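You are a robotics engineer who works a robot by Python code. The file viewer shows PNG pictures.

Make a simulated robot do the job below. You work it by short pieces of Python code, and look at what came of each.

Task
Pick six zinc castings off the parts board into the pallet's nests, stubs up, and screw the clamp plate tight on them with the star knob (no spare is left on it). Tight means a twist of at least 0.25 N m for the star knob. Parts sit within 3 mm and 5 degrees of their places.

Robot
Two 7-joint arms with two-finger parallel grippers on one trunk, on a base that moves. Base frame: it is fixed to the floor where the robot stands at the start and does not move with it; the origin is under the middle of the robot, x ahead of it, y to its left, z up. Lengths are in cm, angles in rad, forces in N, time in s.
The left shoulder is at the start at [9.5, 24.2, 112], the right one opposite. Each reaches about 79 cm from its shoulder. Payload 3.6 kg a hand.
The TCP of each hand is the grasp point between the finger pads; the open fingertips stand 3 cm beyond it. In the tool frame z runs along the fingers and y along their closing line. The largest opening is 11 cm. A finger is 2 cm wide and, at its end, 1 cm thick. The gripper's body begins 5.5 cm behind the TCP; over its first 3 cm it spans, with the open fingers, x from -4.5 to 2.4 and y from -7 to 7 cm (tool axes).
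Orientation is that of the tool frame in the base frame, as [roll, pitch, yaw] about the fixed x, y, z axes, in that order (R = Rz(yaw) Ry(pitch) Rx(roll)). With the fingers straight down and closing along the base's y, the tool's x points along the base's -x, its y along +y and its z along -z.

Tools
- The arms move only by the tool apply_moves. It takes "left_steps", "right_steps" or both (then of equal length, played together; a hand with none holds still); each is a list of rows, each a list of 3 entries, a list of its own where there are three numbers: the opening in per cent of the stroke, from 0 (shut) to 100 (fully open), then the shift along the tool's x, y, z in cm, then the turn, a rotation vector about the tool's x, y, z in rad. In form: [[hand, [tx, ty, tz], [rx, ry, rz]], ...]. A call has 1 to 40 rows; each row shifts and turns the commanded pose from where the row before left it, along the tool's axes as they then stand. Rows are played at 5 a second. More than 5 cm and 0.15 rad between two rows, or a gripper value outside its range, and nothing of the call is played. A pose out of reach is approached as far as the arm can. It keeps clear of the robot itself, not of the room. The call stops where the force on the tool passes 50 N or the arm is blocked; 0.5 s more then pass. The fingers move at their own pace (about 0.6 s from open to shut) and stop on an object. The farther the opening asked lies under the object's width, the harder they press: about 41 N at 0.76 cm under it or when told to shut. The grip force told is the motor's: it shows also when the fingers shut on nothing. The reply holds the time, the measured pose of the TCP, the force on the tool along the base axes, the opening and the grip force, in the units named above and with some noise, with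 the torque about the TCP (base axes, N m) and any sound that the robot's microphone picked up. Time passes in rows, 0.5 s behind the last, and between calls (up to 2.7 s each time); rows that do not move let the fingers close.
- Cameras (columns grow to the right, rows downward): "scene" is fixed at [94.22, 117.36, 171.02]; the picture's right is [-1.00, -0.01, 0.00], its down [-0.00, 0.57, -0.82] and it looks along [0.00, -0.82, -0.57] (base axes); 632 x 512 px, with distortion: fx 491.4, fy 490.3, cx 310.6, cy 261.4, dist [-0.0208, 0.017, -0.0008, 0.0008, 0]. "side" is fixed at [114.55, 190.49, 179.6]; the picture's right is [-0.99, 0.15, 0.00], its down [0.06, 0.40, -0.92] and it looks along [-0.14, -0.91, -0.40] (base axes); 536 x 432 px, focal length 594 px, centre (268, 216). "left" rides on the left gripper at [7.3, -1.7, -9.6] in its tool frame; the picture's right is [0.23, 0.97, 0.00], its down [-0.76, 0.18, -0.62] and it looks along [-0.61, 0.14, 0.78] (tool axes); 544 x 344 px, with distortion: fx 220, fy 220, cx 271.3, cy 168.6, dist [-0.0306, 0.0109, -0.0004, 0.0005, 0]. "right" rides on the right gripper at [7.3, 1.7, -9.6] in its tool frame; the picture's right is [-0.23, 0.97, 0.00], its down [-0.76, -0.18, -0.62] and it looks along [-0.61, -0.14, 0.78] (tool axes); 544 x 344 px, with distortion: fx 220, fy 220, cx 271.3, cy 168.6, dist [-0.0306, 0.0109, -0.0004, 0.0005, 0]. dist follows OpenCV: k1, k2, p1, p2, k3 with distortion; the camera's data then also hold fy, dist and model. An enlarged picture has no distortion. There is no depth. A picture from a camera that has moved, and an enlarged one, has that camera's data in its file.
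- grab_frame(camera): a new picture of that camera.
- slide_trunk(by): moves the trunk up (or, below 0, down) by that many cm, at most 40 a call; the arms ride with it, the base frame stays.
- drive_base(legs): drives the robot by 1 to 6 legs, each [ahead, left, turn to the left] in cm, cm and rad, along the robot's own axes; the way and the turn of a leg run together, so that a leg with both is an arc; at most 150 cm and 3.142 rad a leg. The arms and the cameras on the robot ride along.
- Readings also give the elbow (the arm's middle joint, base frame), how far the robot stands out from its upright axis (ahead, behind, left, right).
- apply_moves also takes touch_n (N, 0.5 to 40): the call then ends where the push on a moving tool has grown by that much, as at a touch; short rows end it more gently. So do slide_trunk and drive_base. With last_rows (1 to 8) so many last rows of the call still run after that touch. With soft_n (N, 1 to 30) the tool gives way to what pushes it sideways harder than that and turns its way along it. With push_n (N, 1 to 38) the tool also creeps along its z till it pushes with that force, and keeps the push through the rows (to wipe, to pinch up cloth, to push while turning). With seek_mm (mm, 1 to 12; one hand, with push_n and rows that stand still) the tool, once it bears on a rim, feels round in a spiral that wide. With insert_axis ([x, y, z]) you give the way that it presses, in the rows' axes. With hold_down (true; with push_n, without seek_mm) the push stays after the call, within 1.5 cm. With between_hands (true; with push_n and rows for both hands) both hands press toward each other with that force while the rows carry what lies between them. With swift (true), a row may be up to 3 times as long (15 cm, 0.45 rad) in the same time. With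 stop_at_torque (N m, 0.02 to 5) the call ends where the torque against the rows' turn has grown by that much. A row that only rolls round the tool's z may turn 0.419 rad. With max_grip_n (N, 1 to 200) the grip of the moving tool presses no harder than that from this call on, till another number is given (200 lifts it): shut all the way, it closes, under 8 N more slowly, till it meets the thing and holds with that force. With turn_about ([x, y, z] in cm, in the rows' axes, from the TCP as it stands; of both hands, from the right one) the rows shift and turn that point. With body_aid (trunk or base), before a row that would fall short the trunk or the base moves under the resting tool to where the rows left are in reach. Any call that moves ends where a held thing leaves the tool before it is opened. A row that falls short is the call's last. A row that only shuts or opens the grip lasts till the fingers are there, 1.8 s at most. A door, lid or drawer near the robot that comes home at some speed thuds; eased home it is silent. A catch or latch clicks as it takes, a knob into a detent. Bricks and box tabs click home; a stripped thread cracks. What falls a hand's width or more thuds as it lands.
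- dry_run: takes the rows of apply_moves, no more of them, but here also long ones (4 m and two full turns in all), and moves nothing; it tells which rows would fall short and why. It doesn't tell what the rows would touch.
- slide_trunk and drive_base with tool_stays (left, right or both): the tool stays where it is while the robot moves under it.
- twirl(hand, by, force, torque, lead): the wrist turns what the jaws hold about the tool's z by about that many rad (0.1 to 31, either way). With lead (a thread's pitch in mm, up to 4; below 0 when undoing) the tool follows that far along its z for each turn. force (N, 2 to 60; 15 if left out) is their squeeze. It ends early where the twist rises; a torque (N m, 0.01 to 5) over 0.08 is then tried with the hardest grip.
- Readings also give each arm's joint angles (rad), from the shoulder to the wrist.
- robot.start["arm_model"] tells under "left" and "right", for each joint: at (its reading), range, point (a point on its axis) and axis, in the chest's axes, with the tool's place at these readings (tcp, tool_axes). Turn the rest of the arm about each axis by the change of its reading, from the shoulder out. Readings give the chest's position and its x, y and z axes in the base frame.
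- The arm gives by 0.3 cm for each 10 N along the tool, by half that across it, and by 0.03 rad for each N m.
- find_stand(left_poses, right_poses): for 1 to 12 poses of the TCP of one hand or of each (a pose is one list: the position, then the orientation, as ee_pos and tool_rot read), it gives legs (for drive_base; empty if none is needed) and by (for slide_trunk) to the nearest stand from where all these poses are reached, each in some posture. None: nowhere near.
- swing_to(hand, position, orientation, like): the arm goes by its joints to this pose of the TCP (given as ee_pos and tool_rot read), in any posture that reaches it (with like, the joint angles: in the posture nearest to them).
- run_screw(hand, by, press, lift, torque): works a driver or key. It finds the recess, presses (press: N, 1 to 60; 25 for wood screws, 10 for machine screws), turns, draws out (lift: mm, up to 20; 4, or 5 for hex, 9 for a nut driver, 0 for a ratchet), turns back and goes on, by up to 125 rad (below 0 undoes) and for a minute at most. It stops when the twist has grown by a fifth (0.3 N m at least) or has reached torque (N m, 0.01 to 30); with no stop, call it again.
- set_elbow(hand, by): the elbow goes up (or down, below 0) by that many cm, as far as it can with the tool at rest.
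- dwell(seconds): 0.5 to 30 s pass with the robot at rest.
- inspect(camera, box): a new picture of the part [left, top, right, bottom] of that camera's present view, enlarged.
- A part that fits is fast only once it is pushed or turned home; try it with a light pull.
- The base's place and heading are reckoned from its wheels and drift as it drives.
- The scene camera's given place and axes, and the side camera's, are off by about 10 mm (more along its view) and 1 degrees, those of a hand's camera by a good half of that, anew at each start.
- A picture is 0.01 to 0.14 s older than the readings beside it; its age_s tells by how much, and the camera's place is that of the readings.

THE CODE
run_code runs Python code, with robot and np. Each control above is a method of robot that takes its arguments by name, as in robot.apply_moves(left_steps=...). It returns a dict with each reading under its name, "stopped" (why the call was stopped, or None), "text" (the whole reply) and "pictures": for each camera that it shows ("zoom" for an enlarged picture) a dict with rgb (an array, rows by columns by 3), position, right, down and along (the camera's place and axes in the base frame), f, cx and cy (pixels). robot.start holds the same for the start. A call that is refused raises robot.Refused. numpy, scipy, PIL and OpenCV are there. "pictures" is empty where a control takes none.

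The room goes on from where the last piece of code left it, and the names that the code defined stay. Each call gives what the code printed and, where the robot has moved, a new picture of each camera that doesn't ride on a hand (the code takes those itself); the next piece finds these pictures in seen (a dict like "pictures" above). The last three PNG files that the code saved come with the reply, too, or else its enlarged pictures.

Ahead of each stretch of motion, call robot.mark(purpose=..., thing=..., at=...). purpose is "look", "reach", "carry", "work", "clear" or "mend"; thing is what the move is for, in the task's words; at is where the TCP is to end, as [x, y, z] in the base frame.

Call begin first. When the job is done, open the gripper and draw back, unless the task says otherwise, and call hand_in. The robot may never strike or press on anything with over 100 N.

Request:
begin()

```text
The code runs in /workdir/runs/start0.
t: 0.0
left_ee_pos: [51.33, 25.0, 100.82]
left_tool_rot: [-3.14, -0.001, -3.141]
left_force: [-0.4, -0.2, 0.1]
left_wrist_torque: [0.0, 0.03, 0.04]
left_gripper_width: 11.0
left_grasp_force: 0.0
left_joint angles: [1.861, 0.859, -1.428, 1.777, 2.435, -2.19, 1.702]
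left_elbow: [32.09, 45.83, 114.25]
right_ee_pos: [30.8, -52.8, 106.75]
right_tool_rot: [-3.141, 0.0, -3.141]
right_force: [-0.1, 0.4, 0.3]
right_wrist_torque: [-0.02, 0.0, 0.01]
right_gripper_width: 11.0
right_grasp_force: 0.1
right_joint angles: [1.979, -0.024, 1.257, 1.965, 0.466, 2.229, 0.342]
right_elbow: [40.16, -26.15, 118.91]
trunk travel left (down, up): [-23.7, 52.6]
robot x, y, heading: [-0.02, 0.04, -0.001]
stands out: [56.7, 27.0, 52.8, 59.7]
chest position: [7.63, -0.05, 112.33]
chest axes: [[0.9776, 0.0, -0.2104], [0.0, 1.0, 0.0], [0.2104, 0.0, 0.9776]]
at 0 s; pictures: scene, side
```

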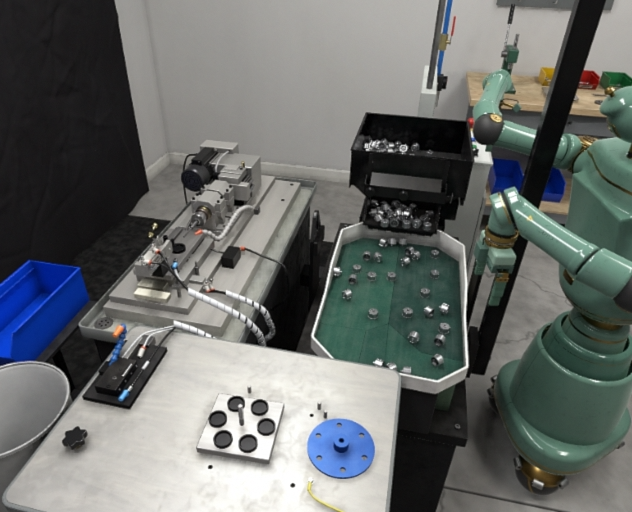

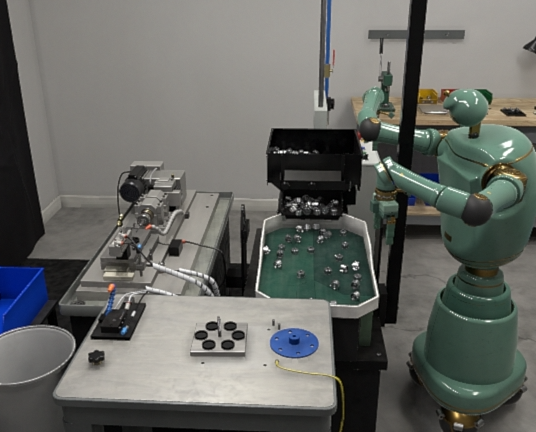

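```python
from PIL import Image
import cv2, json
print(robot.start.keys())
print(robot.start['arm_model'])
def save(p,name,scale=1):
    im=Image.fromarray(np.asarray(p['rgb']).astype(np.uint8))
    if scale!=1: im=im.resize((int(im.width*scale),int(im.height*scale)),Image.LANCZOS)
    im.save(name)
r=robot.inspect(camera='scene',box=[180,370,400,500]); z1=r['pictures']['zoom']; print({k:v for k,v in z1.items() if k!='rgb'}, z1['rgb'].shape); save(z1,'a.png')
r=robot.inspect(camera='scene',box=[300,220,480,400]); z2=r['pictures']['zoom']; save(z2,'b.png')
r=robot.grab_frame(camera='left'); l0=r['pictures']['left']; save(l0,'c.png',2); print({k:v for k,v in l0.items() if k!='rgb'})
```

```text
dict_keys(['stopped', 'text', 't', 'left_ee_pos', 'left_tool_rot', 'left_force', 'left_wrist_torque', 'left_gripper_width', 'left_grasp_force', 'left_joint angles', 'left_elbow', 'right_ee_pos', 'right_tool_rot', 'right_force', 'right_wrist_torque', 'right_gripper_width', 'right_grasp_force', 'right_joint angles', 'right_elbow', 'trunk travel left (down, up)', 'robot x, y, heading', 'stands out', 'chest position', 'chest axes', 'pictures', 'arm_model'])
{'left': {'at': [1.86052, 0.85905, -1.4275, 1.77657, 2.43439, -2.19109, 1.70187], 'range': [[-1.15192, 2.96706], [-0.40143, 2.56563], [-2.56563, 2.56563], [0.03491, 2.51327], [-2.86234, 2.86234], [-2.86234, 2.86234], [-3.00197, 3.00197]], 'point': [[1.93, 17.37, 0.02], [1.93, 24.17, 0.02], [7.78, 31.26, 1.77], [23.43, 45.91, 6.87], [30.55, 40.43, 10.44], [41.03, 25.01, 16.43], [42.19, 25.01, 11.05]], 'axis': [[0.0, -1.0, 0.0], [-0.2863, 0.0, 0.9581], [-0.6258, -0.7573, -0.187], [0.387, -0.0933, -0.9174], [-0.5351, 0.7875, -0.3058], [-0.9448, 0.1126, 0.3076], [-0.2111, 0.0004, 0.9775]], 'slides': [False, False, False, False, False, False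, False], 'tcp': [45.04, 25.0, -2.15], 'tool_axes': [[-0.9775, -0.0009, -0.2111], [-0.0008, 1.0, -0.0006], [0.2111, -0.0004, -0.9775]]}, 'right': {'at': [1.97955, -0.02409, 1.25751, 1.96507, 0.46618, 2.22809, 0.34243], 'range': [[-1.15192, 2.96706], [-0.40143, 2.56563], [-2.56563, 2.56563], [0.03491, 2.51327], [-2.86234, 2.86234], [-2.86234, 2.86234], [-3.00197, 3.00197]], 'point': [[1.93, -17.37, 0.02], [1.93, -24.17, 0.02], [10.51, -23.94, 3.74], [30.25, -26.19, 13.28], [28.49, -35.37, 15.75], [19.76, -52.74, 18.04], [20.91, -52.74, 12.66]], 'axis': [[0.0, -1.0, 0.0], [0.398, 0.0, -0.9174], [0.9171, 0.0242, 0.3978], [0.3854, -0.3082, -0.8698], [-0.446, -0.8874, 0.1168], [0.3894, -0.8157, -0.4278], [0.2104, 0.0, -0.9776]], 'slides': [False, False, False, False, False, False, False], 'tcp': [23.75, -52.74, -0.53], 'tool_axes': [[-0.9776, 0.0, -0.2104], [0.0, 1.0, 0.0], [0.2104, 0.0, -0.9776]]}}
{'position': array([ 94.22, 117.36, 171.02]), 'right': array([-1.    , -0.0051,  0.    ]), 'down': array([-0.0029,  0.5738, -0.819 ]), 'along': array([ 0.0042, -0.819 , -0.5738]), 'f': 1403.7, 'cx': 375.5, 'cy': -242.0, 'age_s': 0.074} (511, 632, 3)
{'position': array([ 43.94,  23.36, 110.36]), 'right': array([-2.273e-01,  9.738e-01, -5.000e-04]), 'down': array([0.7611, 0.1779, 0.6238]), 'along': array([ 0.6075,  0.1415, -0.7816]), 'f': 220.0, 'cx': 271.3, 'cy': 168.6, 'fy': 220.0, 'dist': array([-0.0306,  0.0109, -0.0004,  0.0005,  0.    ]), 'model': 'radial', 'age_s': 0.088}
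at 0 s; pictures: a.png, b.png, c.png
```

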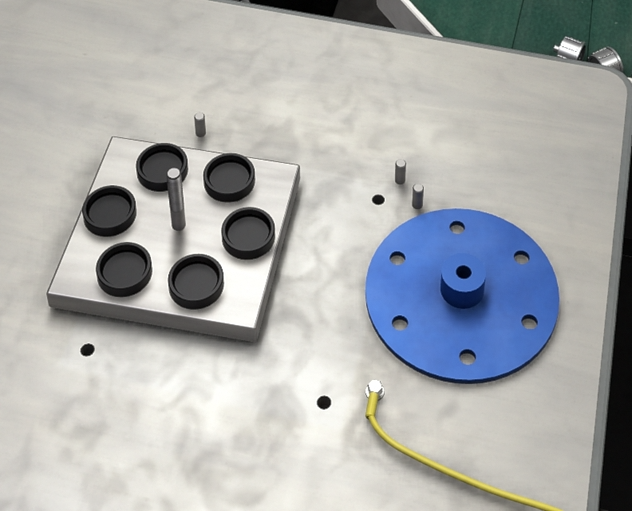

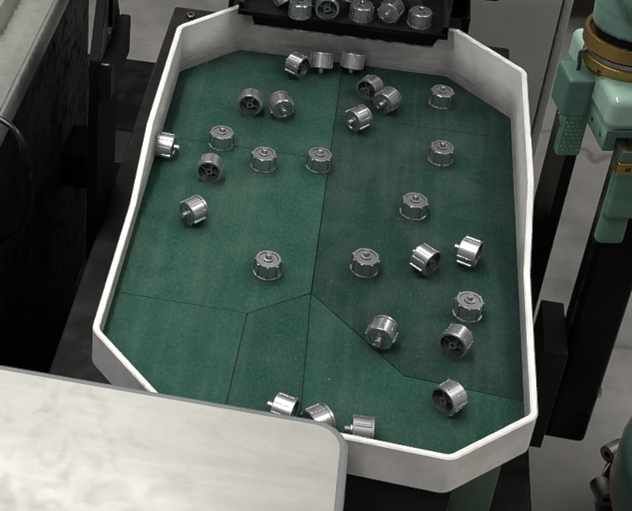

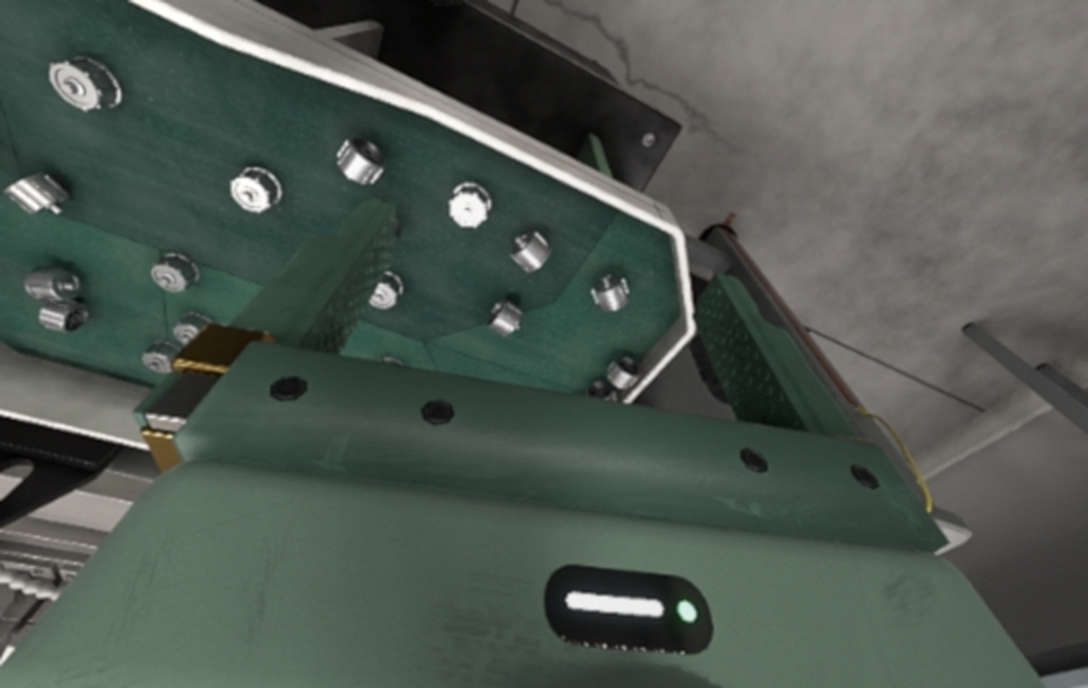

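```python
def zoom(cam,box,name=None,scale=1):
    p=robot.inspect(camera=cam,box=box)['pictures']['zoom']
    if name: save(p,name,scale)
    return p
zp=zoom('scene',[188,380,294,466],'a.png',2)
zq=zoom('scene',[288,398,394,484],'b.png',2)
zk=zoom('scene',[30,395,136,481],'c.png',2)
print(zp['f'],zp['rgb'].shape)
```

```text
2880.9 (511, 632, 3)
at 0 s; pictures: a.png, b.png, c.png
```

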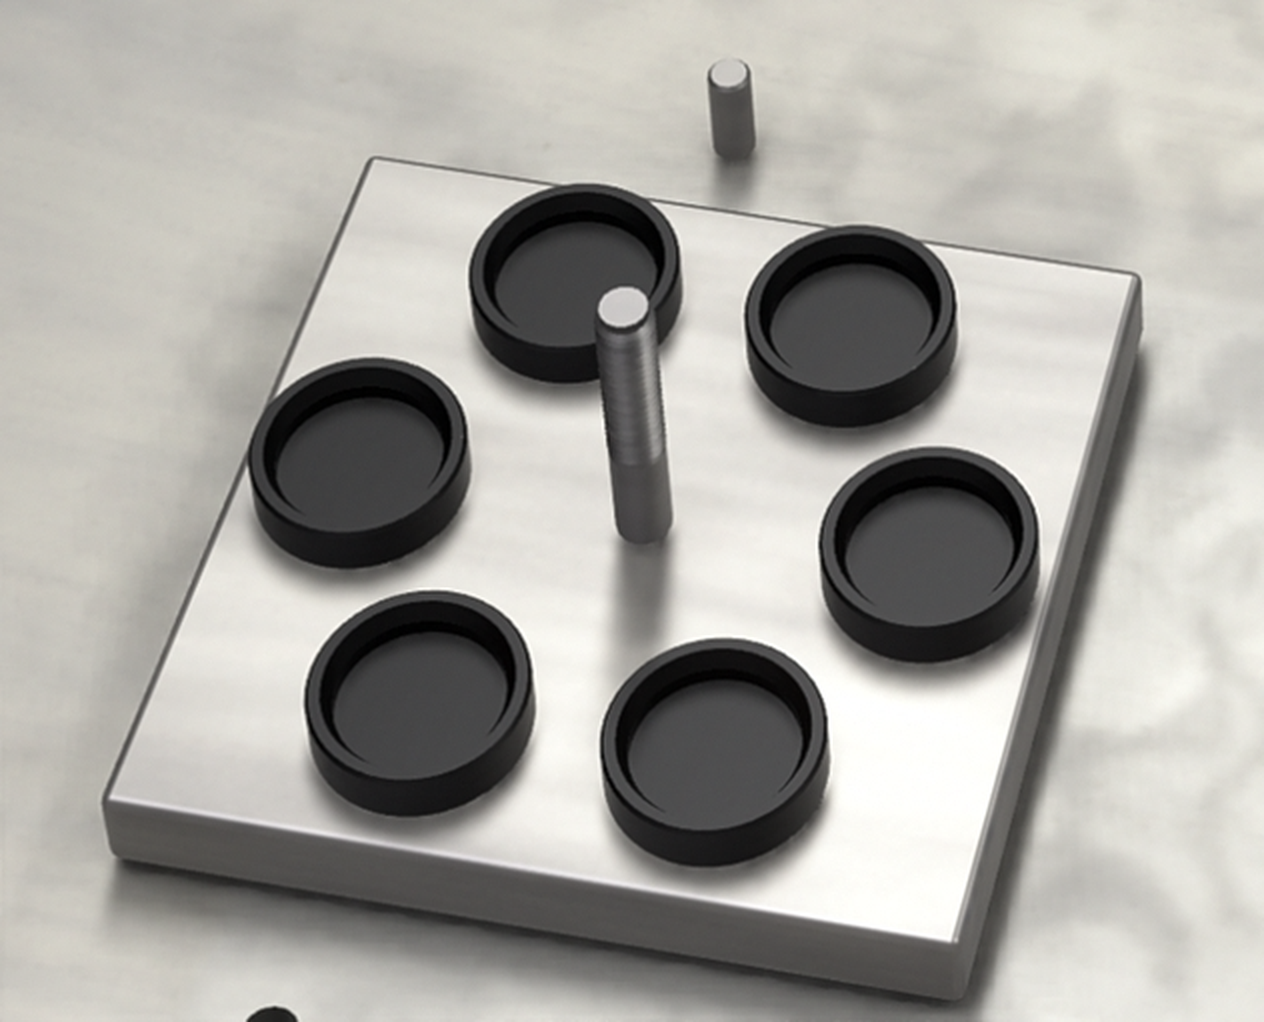

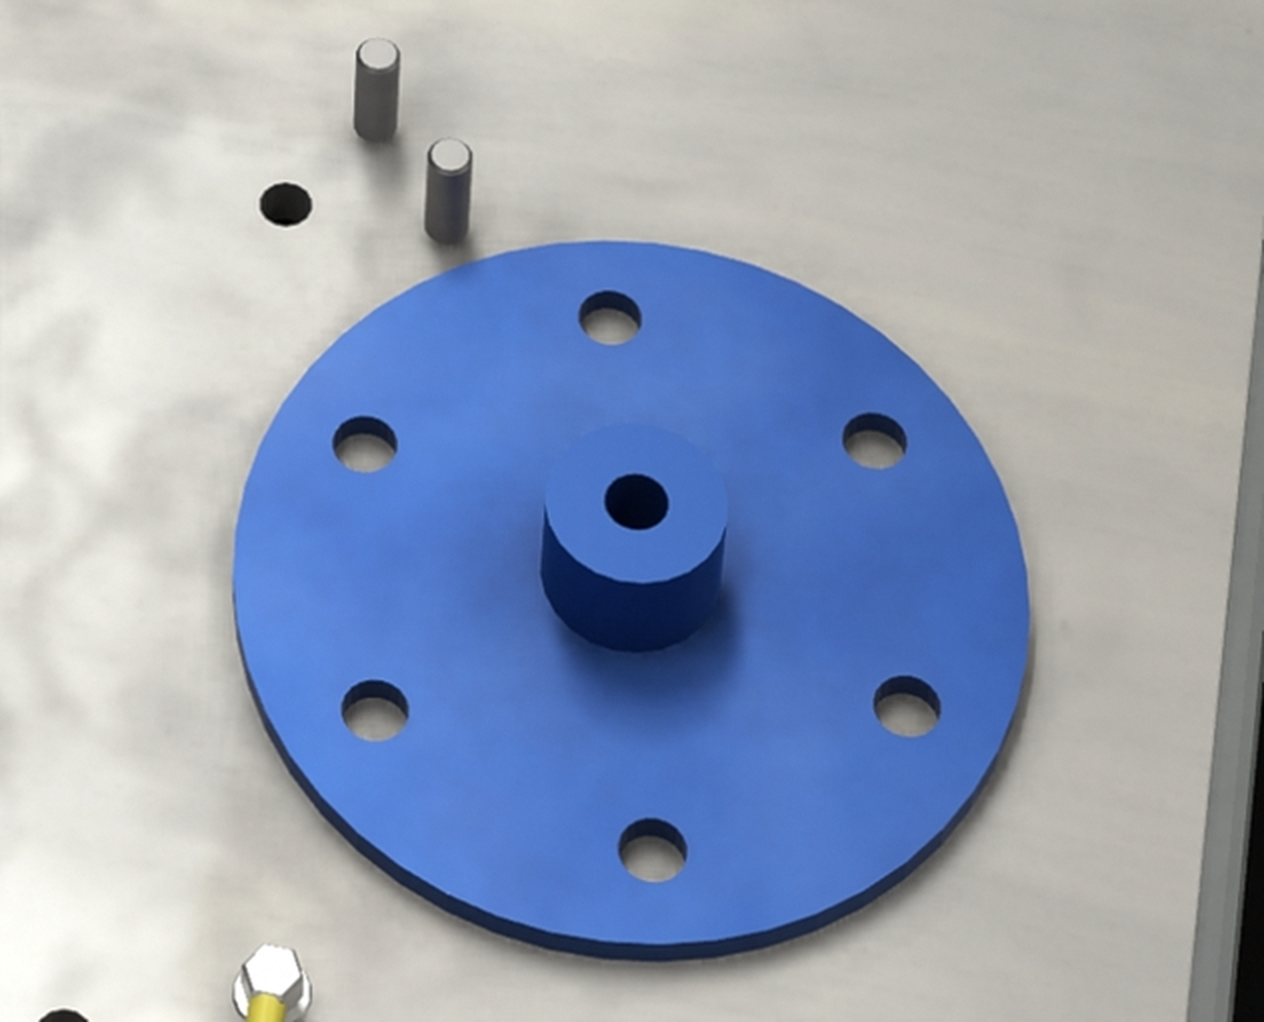

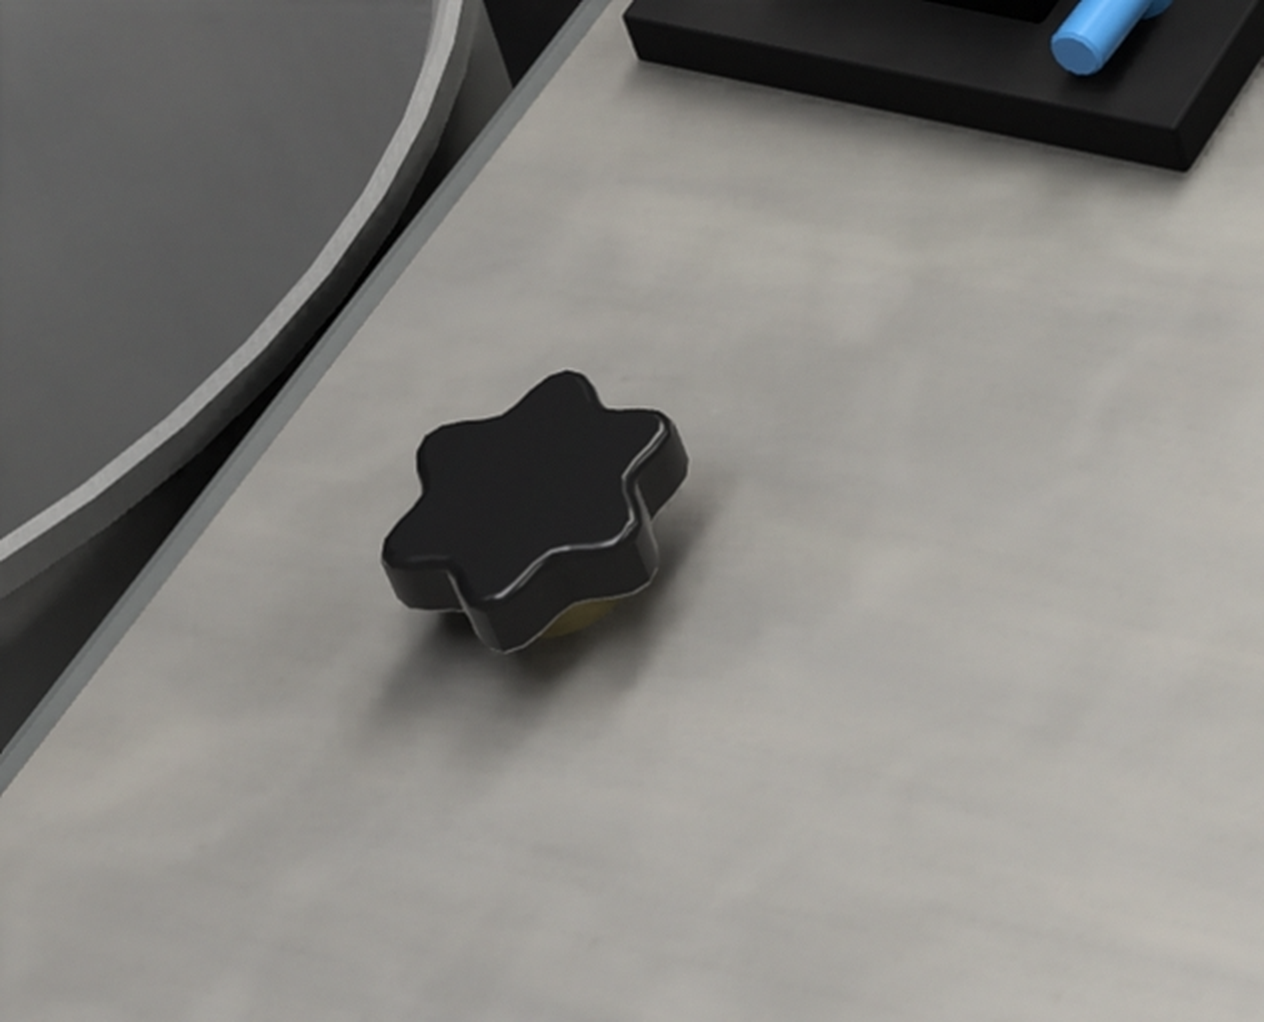

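```python
sp=zoom('side',[175,300,265,372],'a.png',2)
sq=zoom('side',[250,300,340,372],'b.png',2)
sk=zoom('side',[55,320,145,392],'c.png',2)
print(sp['f'],sp['rgb'].shape)
```

```text
3534.4 (432, 536, 3)
at 0 s; pictures: a.png, b.png, c.png
```

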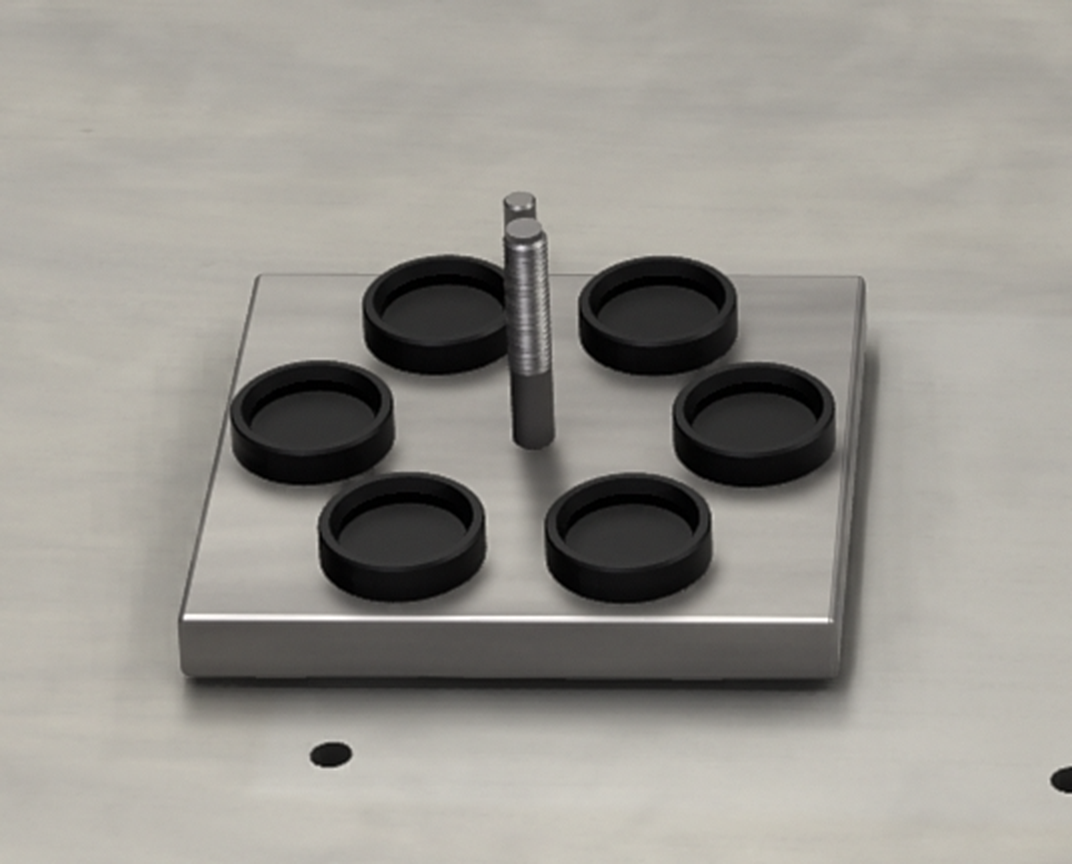

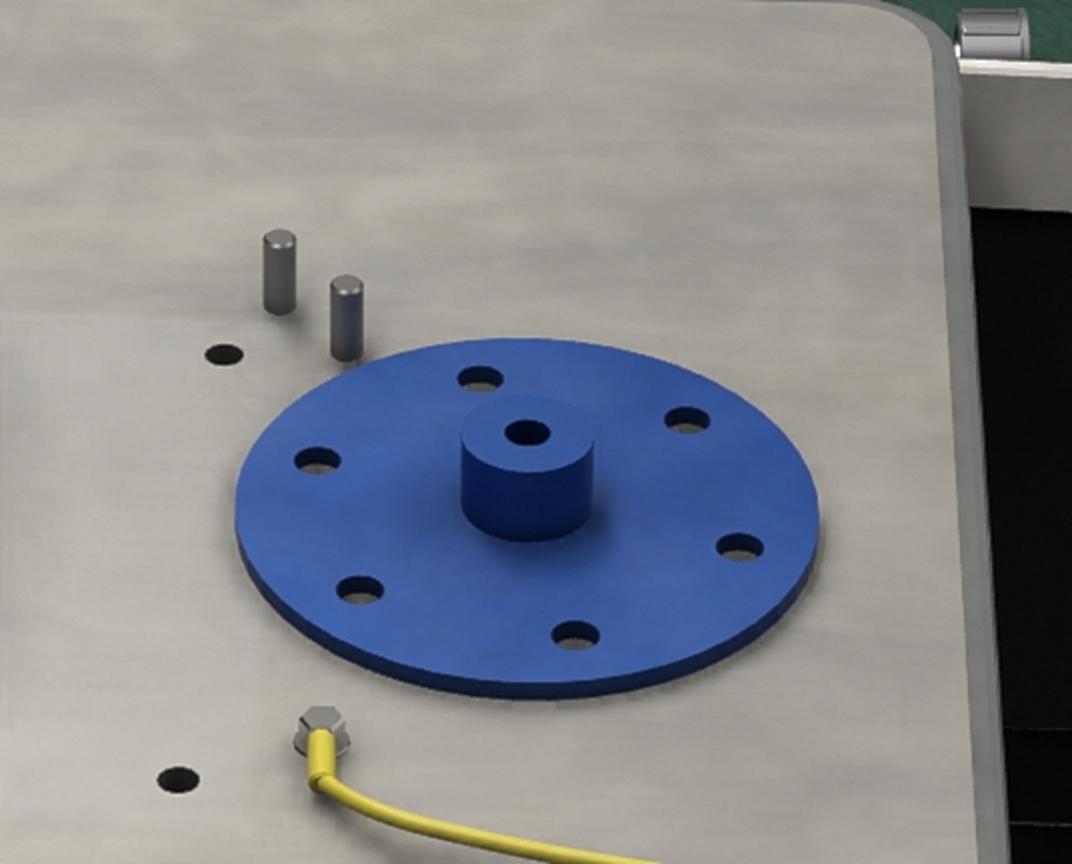

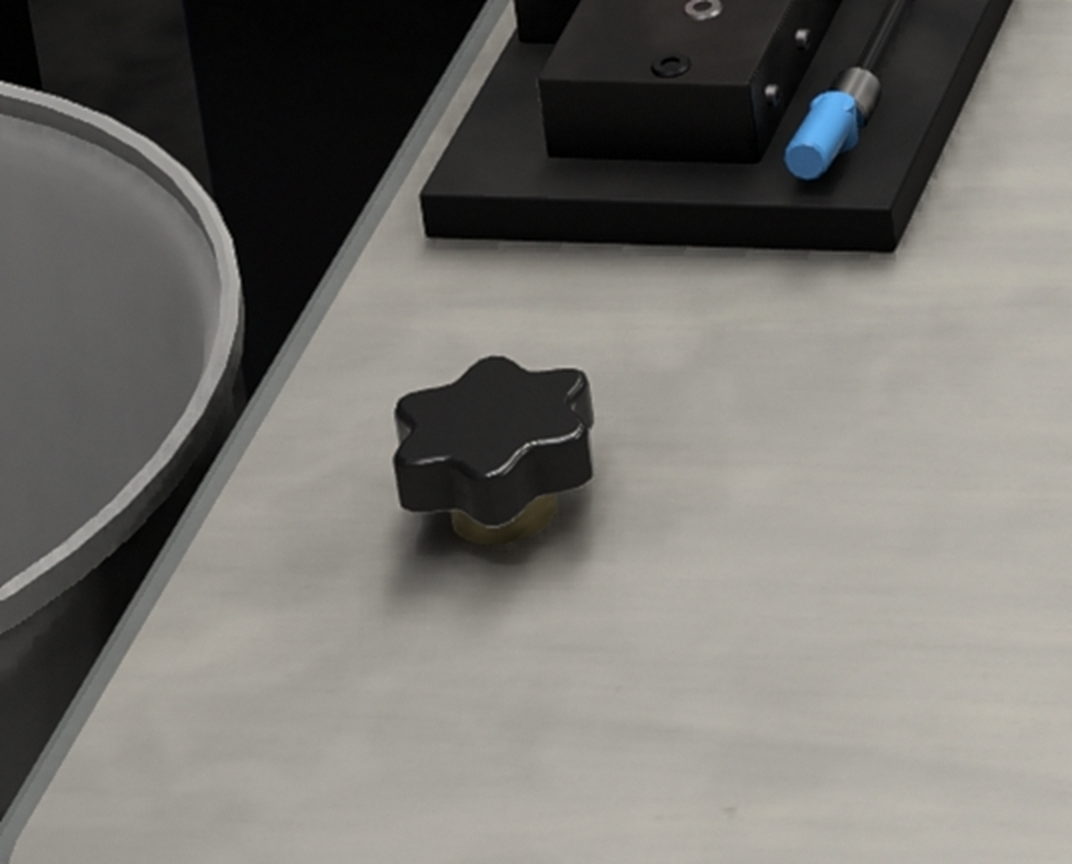

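```python
np.set_printoptions(precision=3,suppress=True,linewidth=150)
def ray(p,u,v):
    fx=p['f']; fy=p.get('fy',fx)
    x=(u-p['cx'])/fx; y=(v-p['cy'])/fy
    if 'dist' in p and p['dist'] is not None:
        K=np.array([[fx,0,p['cx']],[0,fy,p['cy']],[0,0,1.]])
        x,y=cv2.undistortPoints(np.array([[[u,v]]],float),K,np.array(p['dist'],float)).ravel()
    d=np.array(p['right'])*x+np.array(p['down'])*y+np.array(p['along'])
    return np.array(p['position'],float),d/np.linalg.norm(d)
def tri(rays):
    A=np.zeros((3,3));b=np.zeros(3)
    for o,d in rays:
        M=np.eye(3)-np.outer(d,d);A+=M;b+=M@o
    X=np.linalg.solve(A,b)
    return X,[float(np.linalg.norm(np.cross(X-o,d))) for o,d in rays]
def onz(p,u,v,z):
    o,d=ray(p,u,v); return o+d*(z-o[2])/d[2]
def proj(p,X):
    X=np.asarray(X,float)-p['position']; z=X@p['along']; x=X@p['right']/z; y=X@p['down']/z
    if p.get('dist') is not None:
        k1,k2,p1,p2,k3=p['dist']; r2=x*x+y*y; s=1+k1*r2+k2*r2*r2+k3*r2**3
        x,y=x*s+2*p1*x*y+p2*(r2+2*x*x), y*s+p1*(r2+2*y*y)+2*p2*x*y
    return np.stack([x*p['f']+p['cx'],y*p.get('fy',p['f'])+p['cy']],-1)
def h(u,v): return (u+.5)/2-.5,(v+.5)/2-.5
pairs={'studtop':((zp,623,307),(sp,524,229)),
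'c_bl':((zp,372,157),(sp,259,275)),'c_br':((zp,1138,275),(sp,863,277)),'c_fl':((zp,106,799),(sp,182,617)),'c_fr':((zp,957,942),(sp,834,621)),
'n0':((zp,575,266),(sp,442,300)),'n1':((zp,850,309),(sp,658,301)),'n2':((zp,929,537),(sp,754,410)),'n3':((zp,714,734),(sp,628,522)),'n4':((zp,419,685),(sp,402,521)),'n5':((zp,359,446),(sp,312,407)),
'hub':((zq,636,501),(sq,527,432)),'h0':((zq,610,317),(sq,480,378)),'h1':((zq,874,440),(sq,687,420)),'h2':((zq,907,706),(sq,739,547)),'h3':((zq,652,850),(sq,575,635)),'h4':((zq,375,710),(sq,360,590)),'h5':((zq,365,444),(sq,317,460)),
'thole':((zq,286,204),(sq,224,354)),'pin1':((zq,378,53),(sq,280,238)),'pin2':((zq,450,154),(sq,347,284)),'pin0':((zp,729,73),(sp,519,200)),
'knob':((zk,527,487),(sk,492,417))}
P0={}
for k,(a,b) in pairs.items():
    X,e=tri([ray(a[0],*h(*a[1:])),ray(b[0],*h(*b[1:]))]); P0[k]=X; print(k,X,np.round(e,2))
zb1=zoom('scene',[360,280,466,366],'a.png',2)
zb2=zoom('scene',[330,230,450,327],'b.png',2)
sb=zoom('side',[260,218,380,315],'c.png',2)
```

```text
studtop [107.689  54.179  90.654] [1.13 1.13]
c_bl [113.668  46.573  85.168] [1.27 1.27]
c_br [99.376 48.582 84.696] [1.11 1.11]
c_fl [115.928  60.23   85.46 ] [1.22 1.22]
c_fr [101.683  62.264  84.959] [1.07 1.07]
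n0 [109.462  49.575  85.924] [1.2 1.2]
n1 [104.437  50.297  85.765] [1.15 1.15]
n2 [102.664  55.035  85.709] [1.1 1.1]
n3 [105.933  59.118  85.911] [1.12 1.12]
n4 [110.943  58.399  86.079] [1.18 1.18]
n5 [112.703  53.654  86.102] [1.21 1.21]
hub [87.529 57.813 85.126] [0.91 0.91]
h0 [87.651 52.689 83.152] [0.96 0.96]
h1 [83.135 55.082 83.054] [0.91 0.91]
h2 [83.04  60.321 83.172] [0.87 0.87]
h3 [87.452 63.128 83.354] [0.9 0.9]
h4 [91.94  60.693 83.391] [0.96 0.96]
h5 [92.056 55.51  83.325] [0.98 0.98]
thole [93.424 50.097 82.787] [1.03 1.03]
pin1 [91.74  48.095 84.569] [1.02 1.02]
pin2 [90.471 50.313 84.562] [1. 1.]
pin0 [107.281  44.395  85.116] [1.21 1.21]
knob [139.849  59.383  87.03 ] [1.51 1.51]
at 0 s; pictures: a.png, b.png, c.png
```

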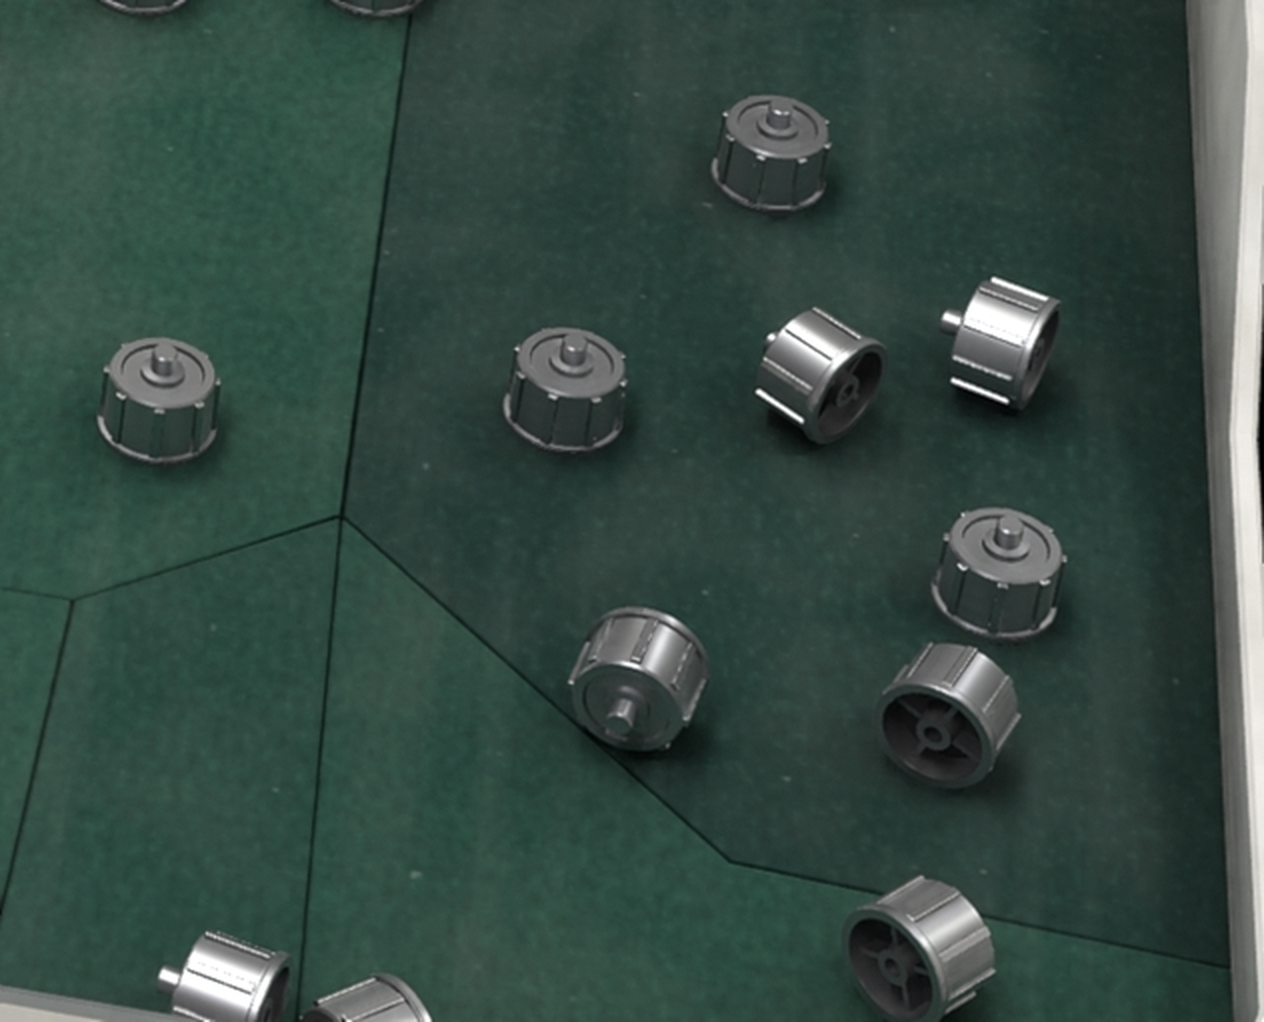

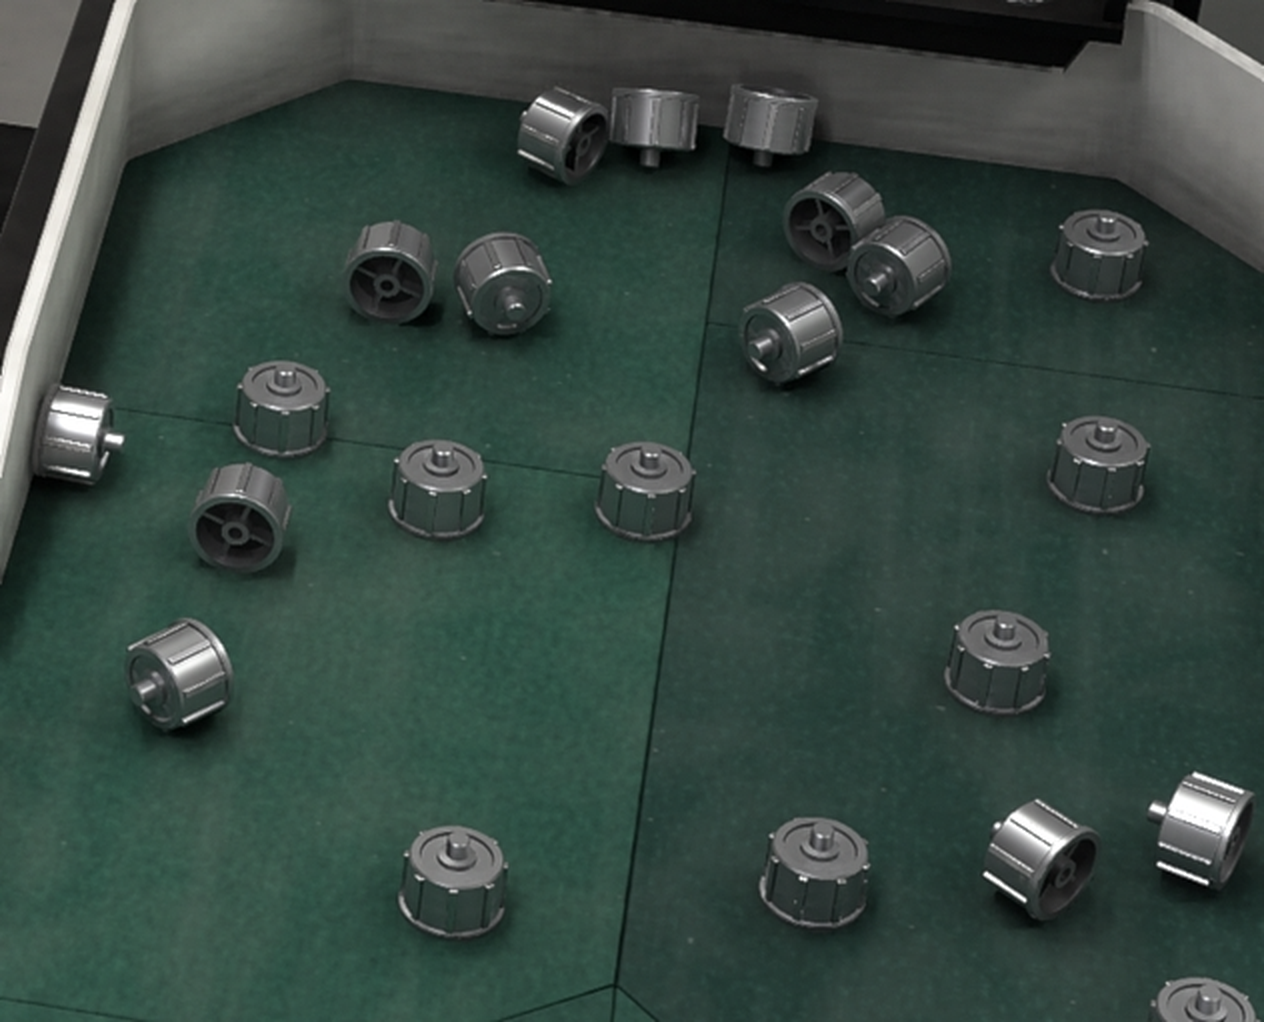

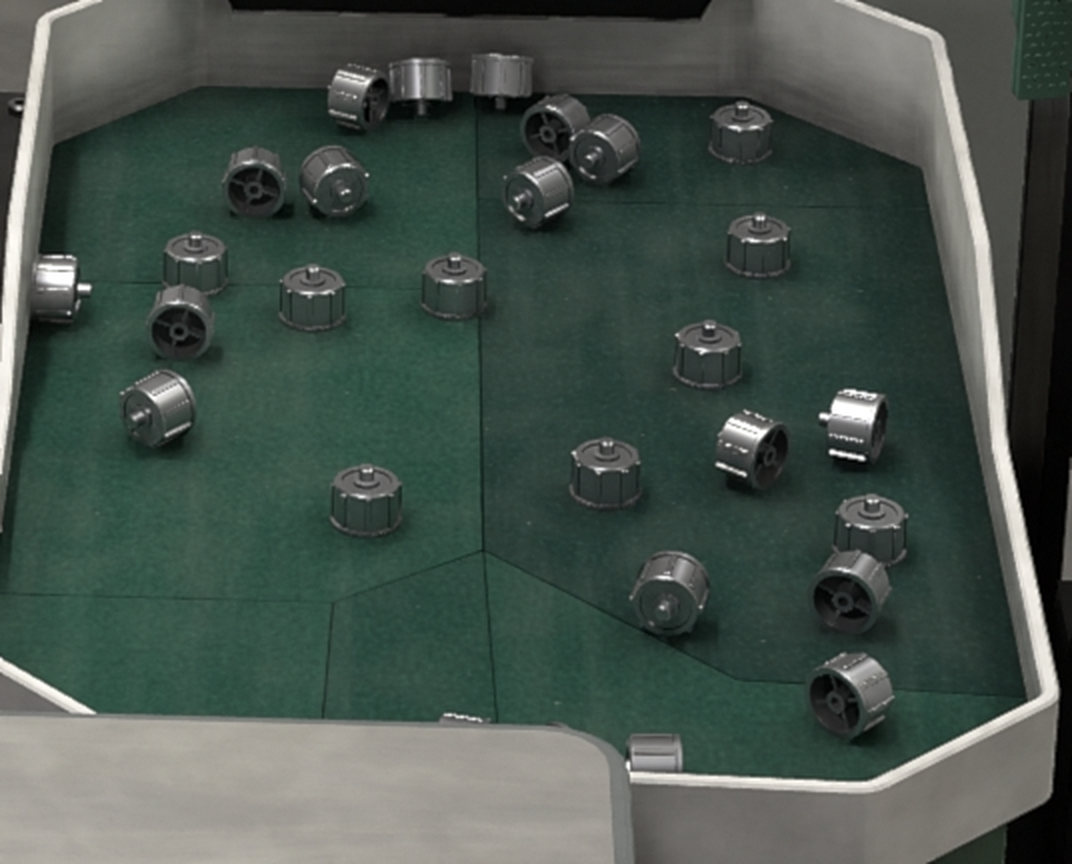

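```python
S0=robot.grab_frame(camera='scene')['pictures']['scene']; D0=robot.grab_frame(camera='side')['pictures']['side']
def gam(p,g=0.6):
    q=dict(p); q['rgb']=(255*(p['rgb']/255.)**g).astype(np.uint8); return q
save(gam(S0),'a.png',2); save(gam(D0),'b.png',2)
r0=robot.grab_frame(camera='right')['pictures']['right']; save(gam(r0),'c.png',2)
```

```text
at 0 s; pictures: a.png, b.png, c.png
```

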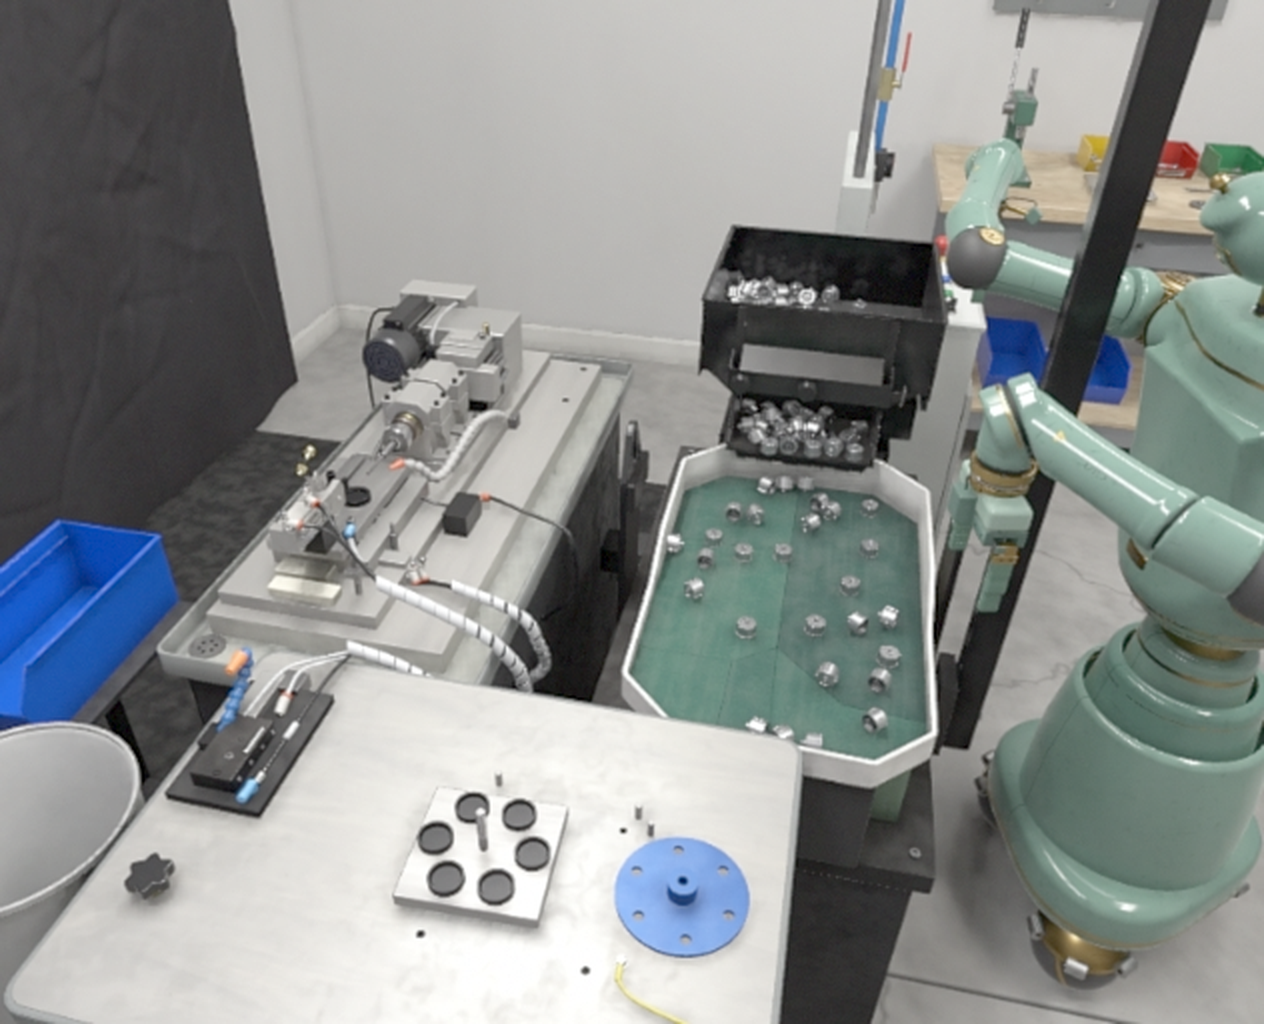

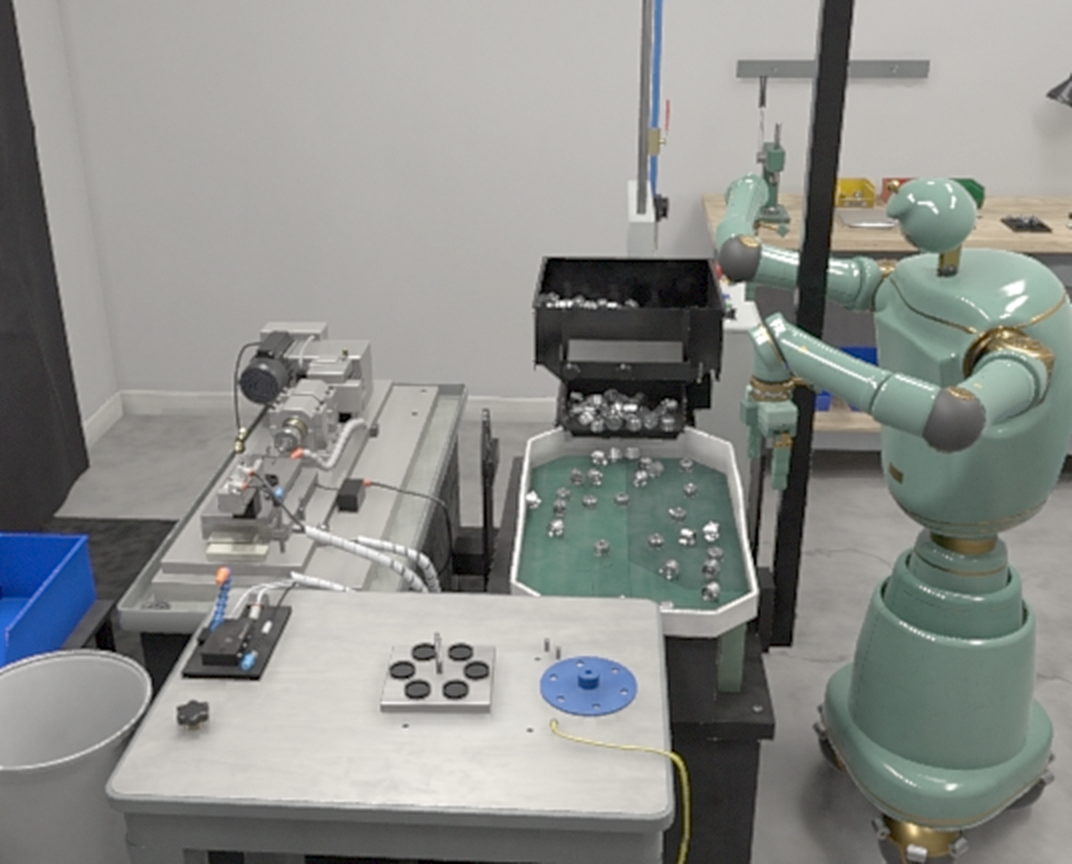

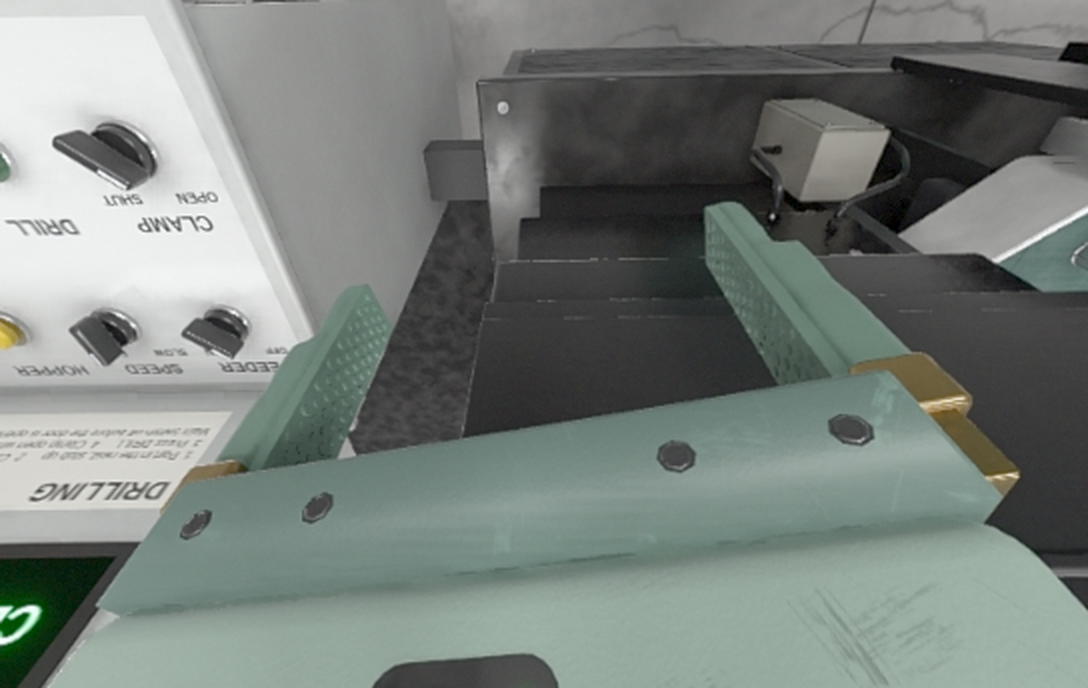

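```python
cast={'A':((zb2,458,838),(sb,366,468)),'B':((zb2,822,830),(sb,606,442)),'C':((zb2,1004,621),(sb,710,324)),'D':((zb2,1209,992),(sb,872,499)),
'E':((zb2,1106,426),(sb,759,217)),'F':((zb2,1106,217),(sb,742,105)),'G':((zb2,649,452),(sb,454,258)),'H':((zb2,442,450),(sb,312,268)),'I':((zb2,285,370),(sb,195,237)),
'seam':((zb2,616,985),(sb,484,550)),'seam2':((zb1,73,600),(sb,333,601)),'seam3':((zb1,731,861),(sb,737,678)),
'postbot':((S0,970,747),(D0,793,646)),'standcorner':((S0,934,880),(D0,774,725)),'standbolt':((S0,915,853),(D0,758,708)),
'tab_br':((S0,797,742),(D0,657,602)),'tab_fl':((S0,8,1003),(D0,110,793)),'hop1':((S0,733,227),(D0,543,258)),'hop2':((S0,936,243),(D0,712,259)),'hop3':((S0,703,300),(D0,534,306)),'hop4':((S0,945,321),(D0,722,310)),
'wall':((S0,938,732),(D0,756,592))}
for k,(a,b) in cast.items():
    X,e=tri([ray(a[0],*h(*a[1:])),ray(b[0],*h(*b[1:]))]); P0[k]=X; print(k,X,np.round(e,2), proj(l0,X)*2)
print(onz(D0,*h(668,815),83))
zl=zoom('left',[0,0,272,200],'a.png',2)
zl2=zoom('left',[150,50,380,210],'b.png',2)
print({k:v for k,v in zl.items() if k!='rgb'})
```

```text
A [75.721 10.047 78.515] [1.07 1.07] [334.343 357.347]
B [65.626  9.03  78.141] [0.98 0.98] [316.098 263.39 ]
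C [58.773 -0.536 77.988] [1.01 1.01] [171.422 153.545]
D [56.388 15.256 78.033] [0.89 0.89] [395.071 169.881]
E [ 53.723 -10.773  77.605] [0.97 0.97] [-32.491  27.306]
F [ 51.294 -22.469  77.496] [1.02 1.02] [-403.693 -135.571]
G [68.037 -8.385 78.088] [1.09 1.09] [100.009 246.453]
H [74.399 -7.747 78.511] [1.12 1.12] [131.359 312.497]
I [ 78.795 -11.809  78.445] [1.2 1.2] [101.543 340.815]
seam [71.608 13.323 76.206] [1.04 1.04] [375.641 316.016]
seam2 [78.381 16.735 76.559] [1.08 1.08] [407.834 374.504]
seam3 [64.353 24.54  76.232] [0.93 0.93] [503.689 275.103]
postbot [38.293 10.047 52.406] [1.08 1.08] [ 417.284 -124.516]
standcorner [51.764 37.257 56.318] [0.97 0.97] [647.691 111.751]
standbolt [53.599 33.874 57.492] [1.09 1.09] [615.099 123.871]
tab_br [72.465 35.787 81.351] [1.08 1.08] [601.885 398.502]
tab_fl [148.376  71.377  84.81 ] [1.45 1.45] [653.245 682.893]
hop1 [ 72.923 -71.388 108.258] [1.03 1.03] [-6609719.541   260541.212]
hop2 [ 30.698 -78.336 103.595] [0.83 0.83] [33149.965 11327.993]
hop3 [ 81.189 -31.825 109.462] [1.05 1.05] [-6089.497  2251.362]
hop4 [ 39.49  -39.853 103.316] [0.37 0.37] [529577.761 166572.52 ]
wall [54.121 31.057 78.397] [0.62 0.62] [613.269 190.115]
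[82.473 84.729 83.   ]
{'position': array([ 43.94,  23.36, 110.36]), 'right': array([-0.227,  0.974, -0.001]), 'down': array([0.761, 0.178, 0.624]), 'along': array([ 0.608,  0.141, -0.782]), 'f': 372.4, 'cx': 484.5, 'cy': 290.9, 'age_s': 0.088}
at 0 s; pictures: a.png, b.png
```

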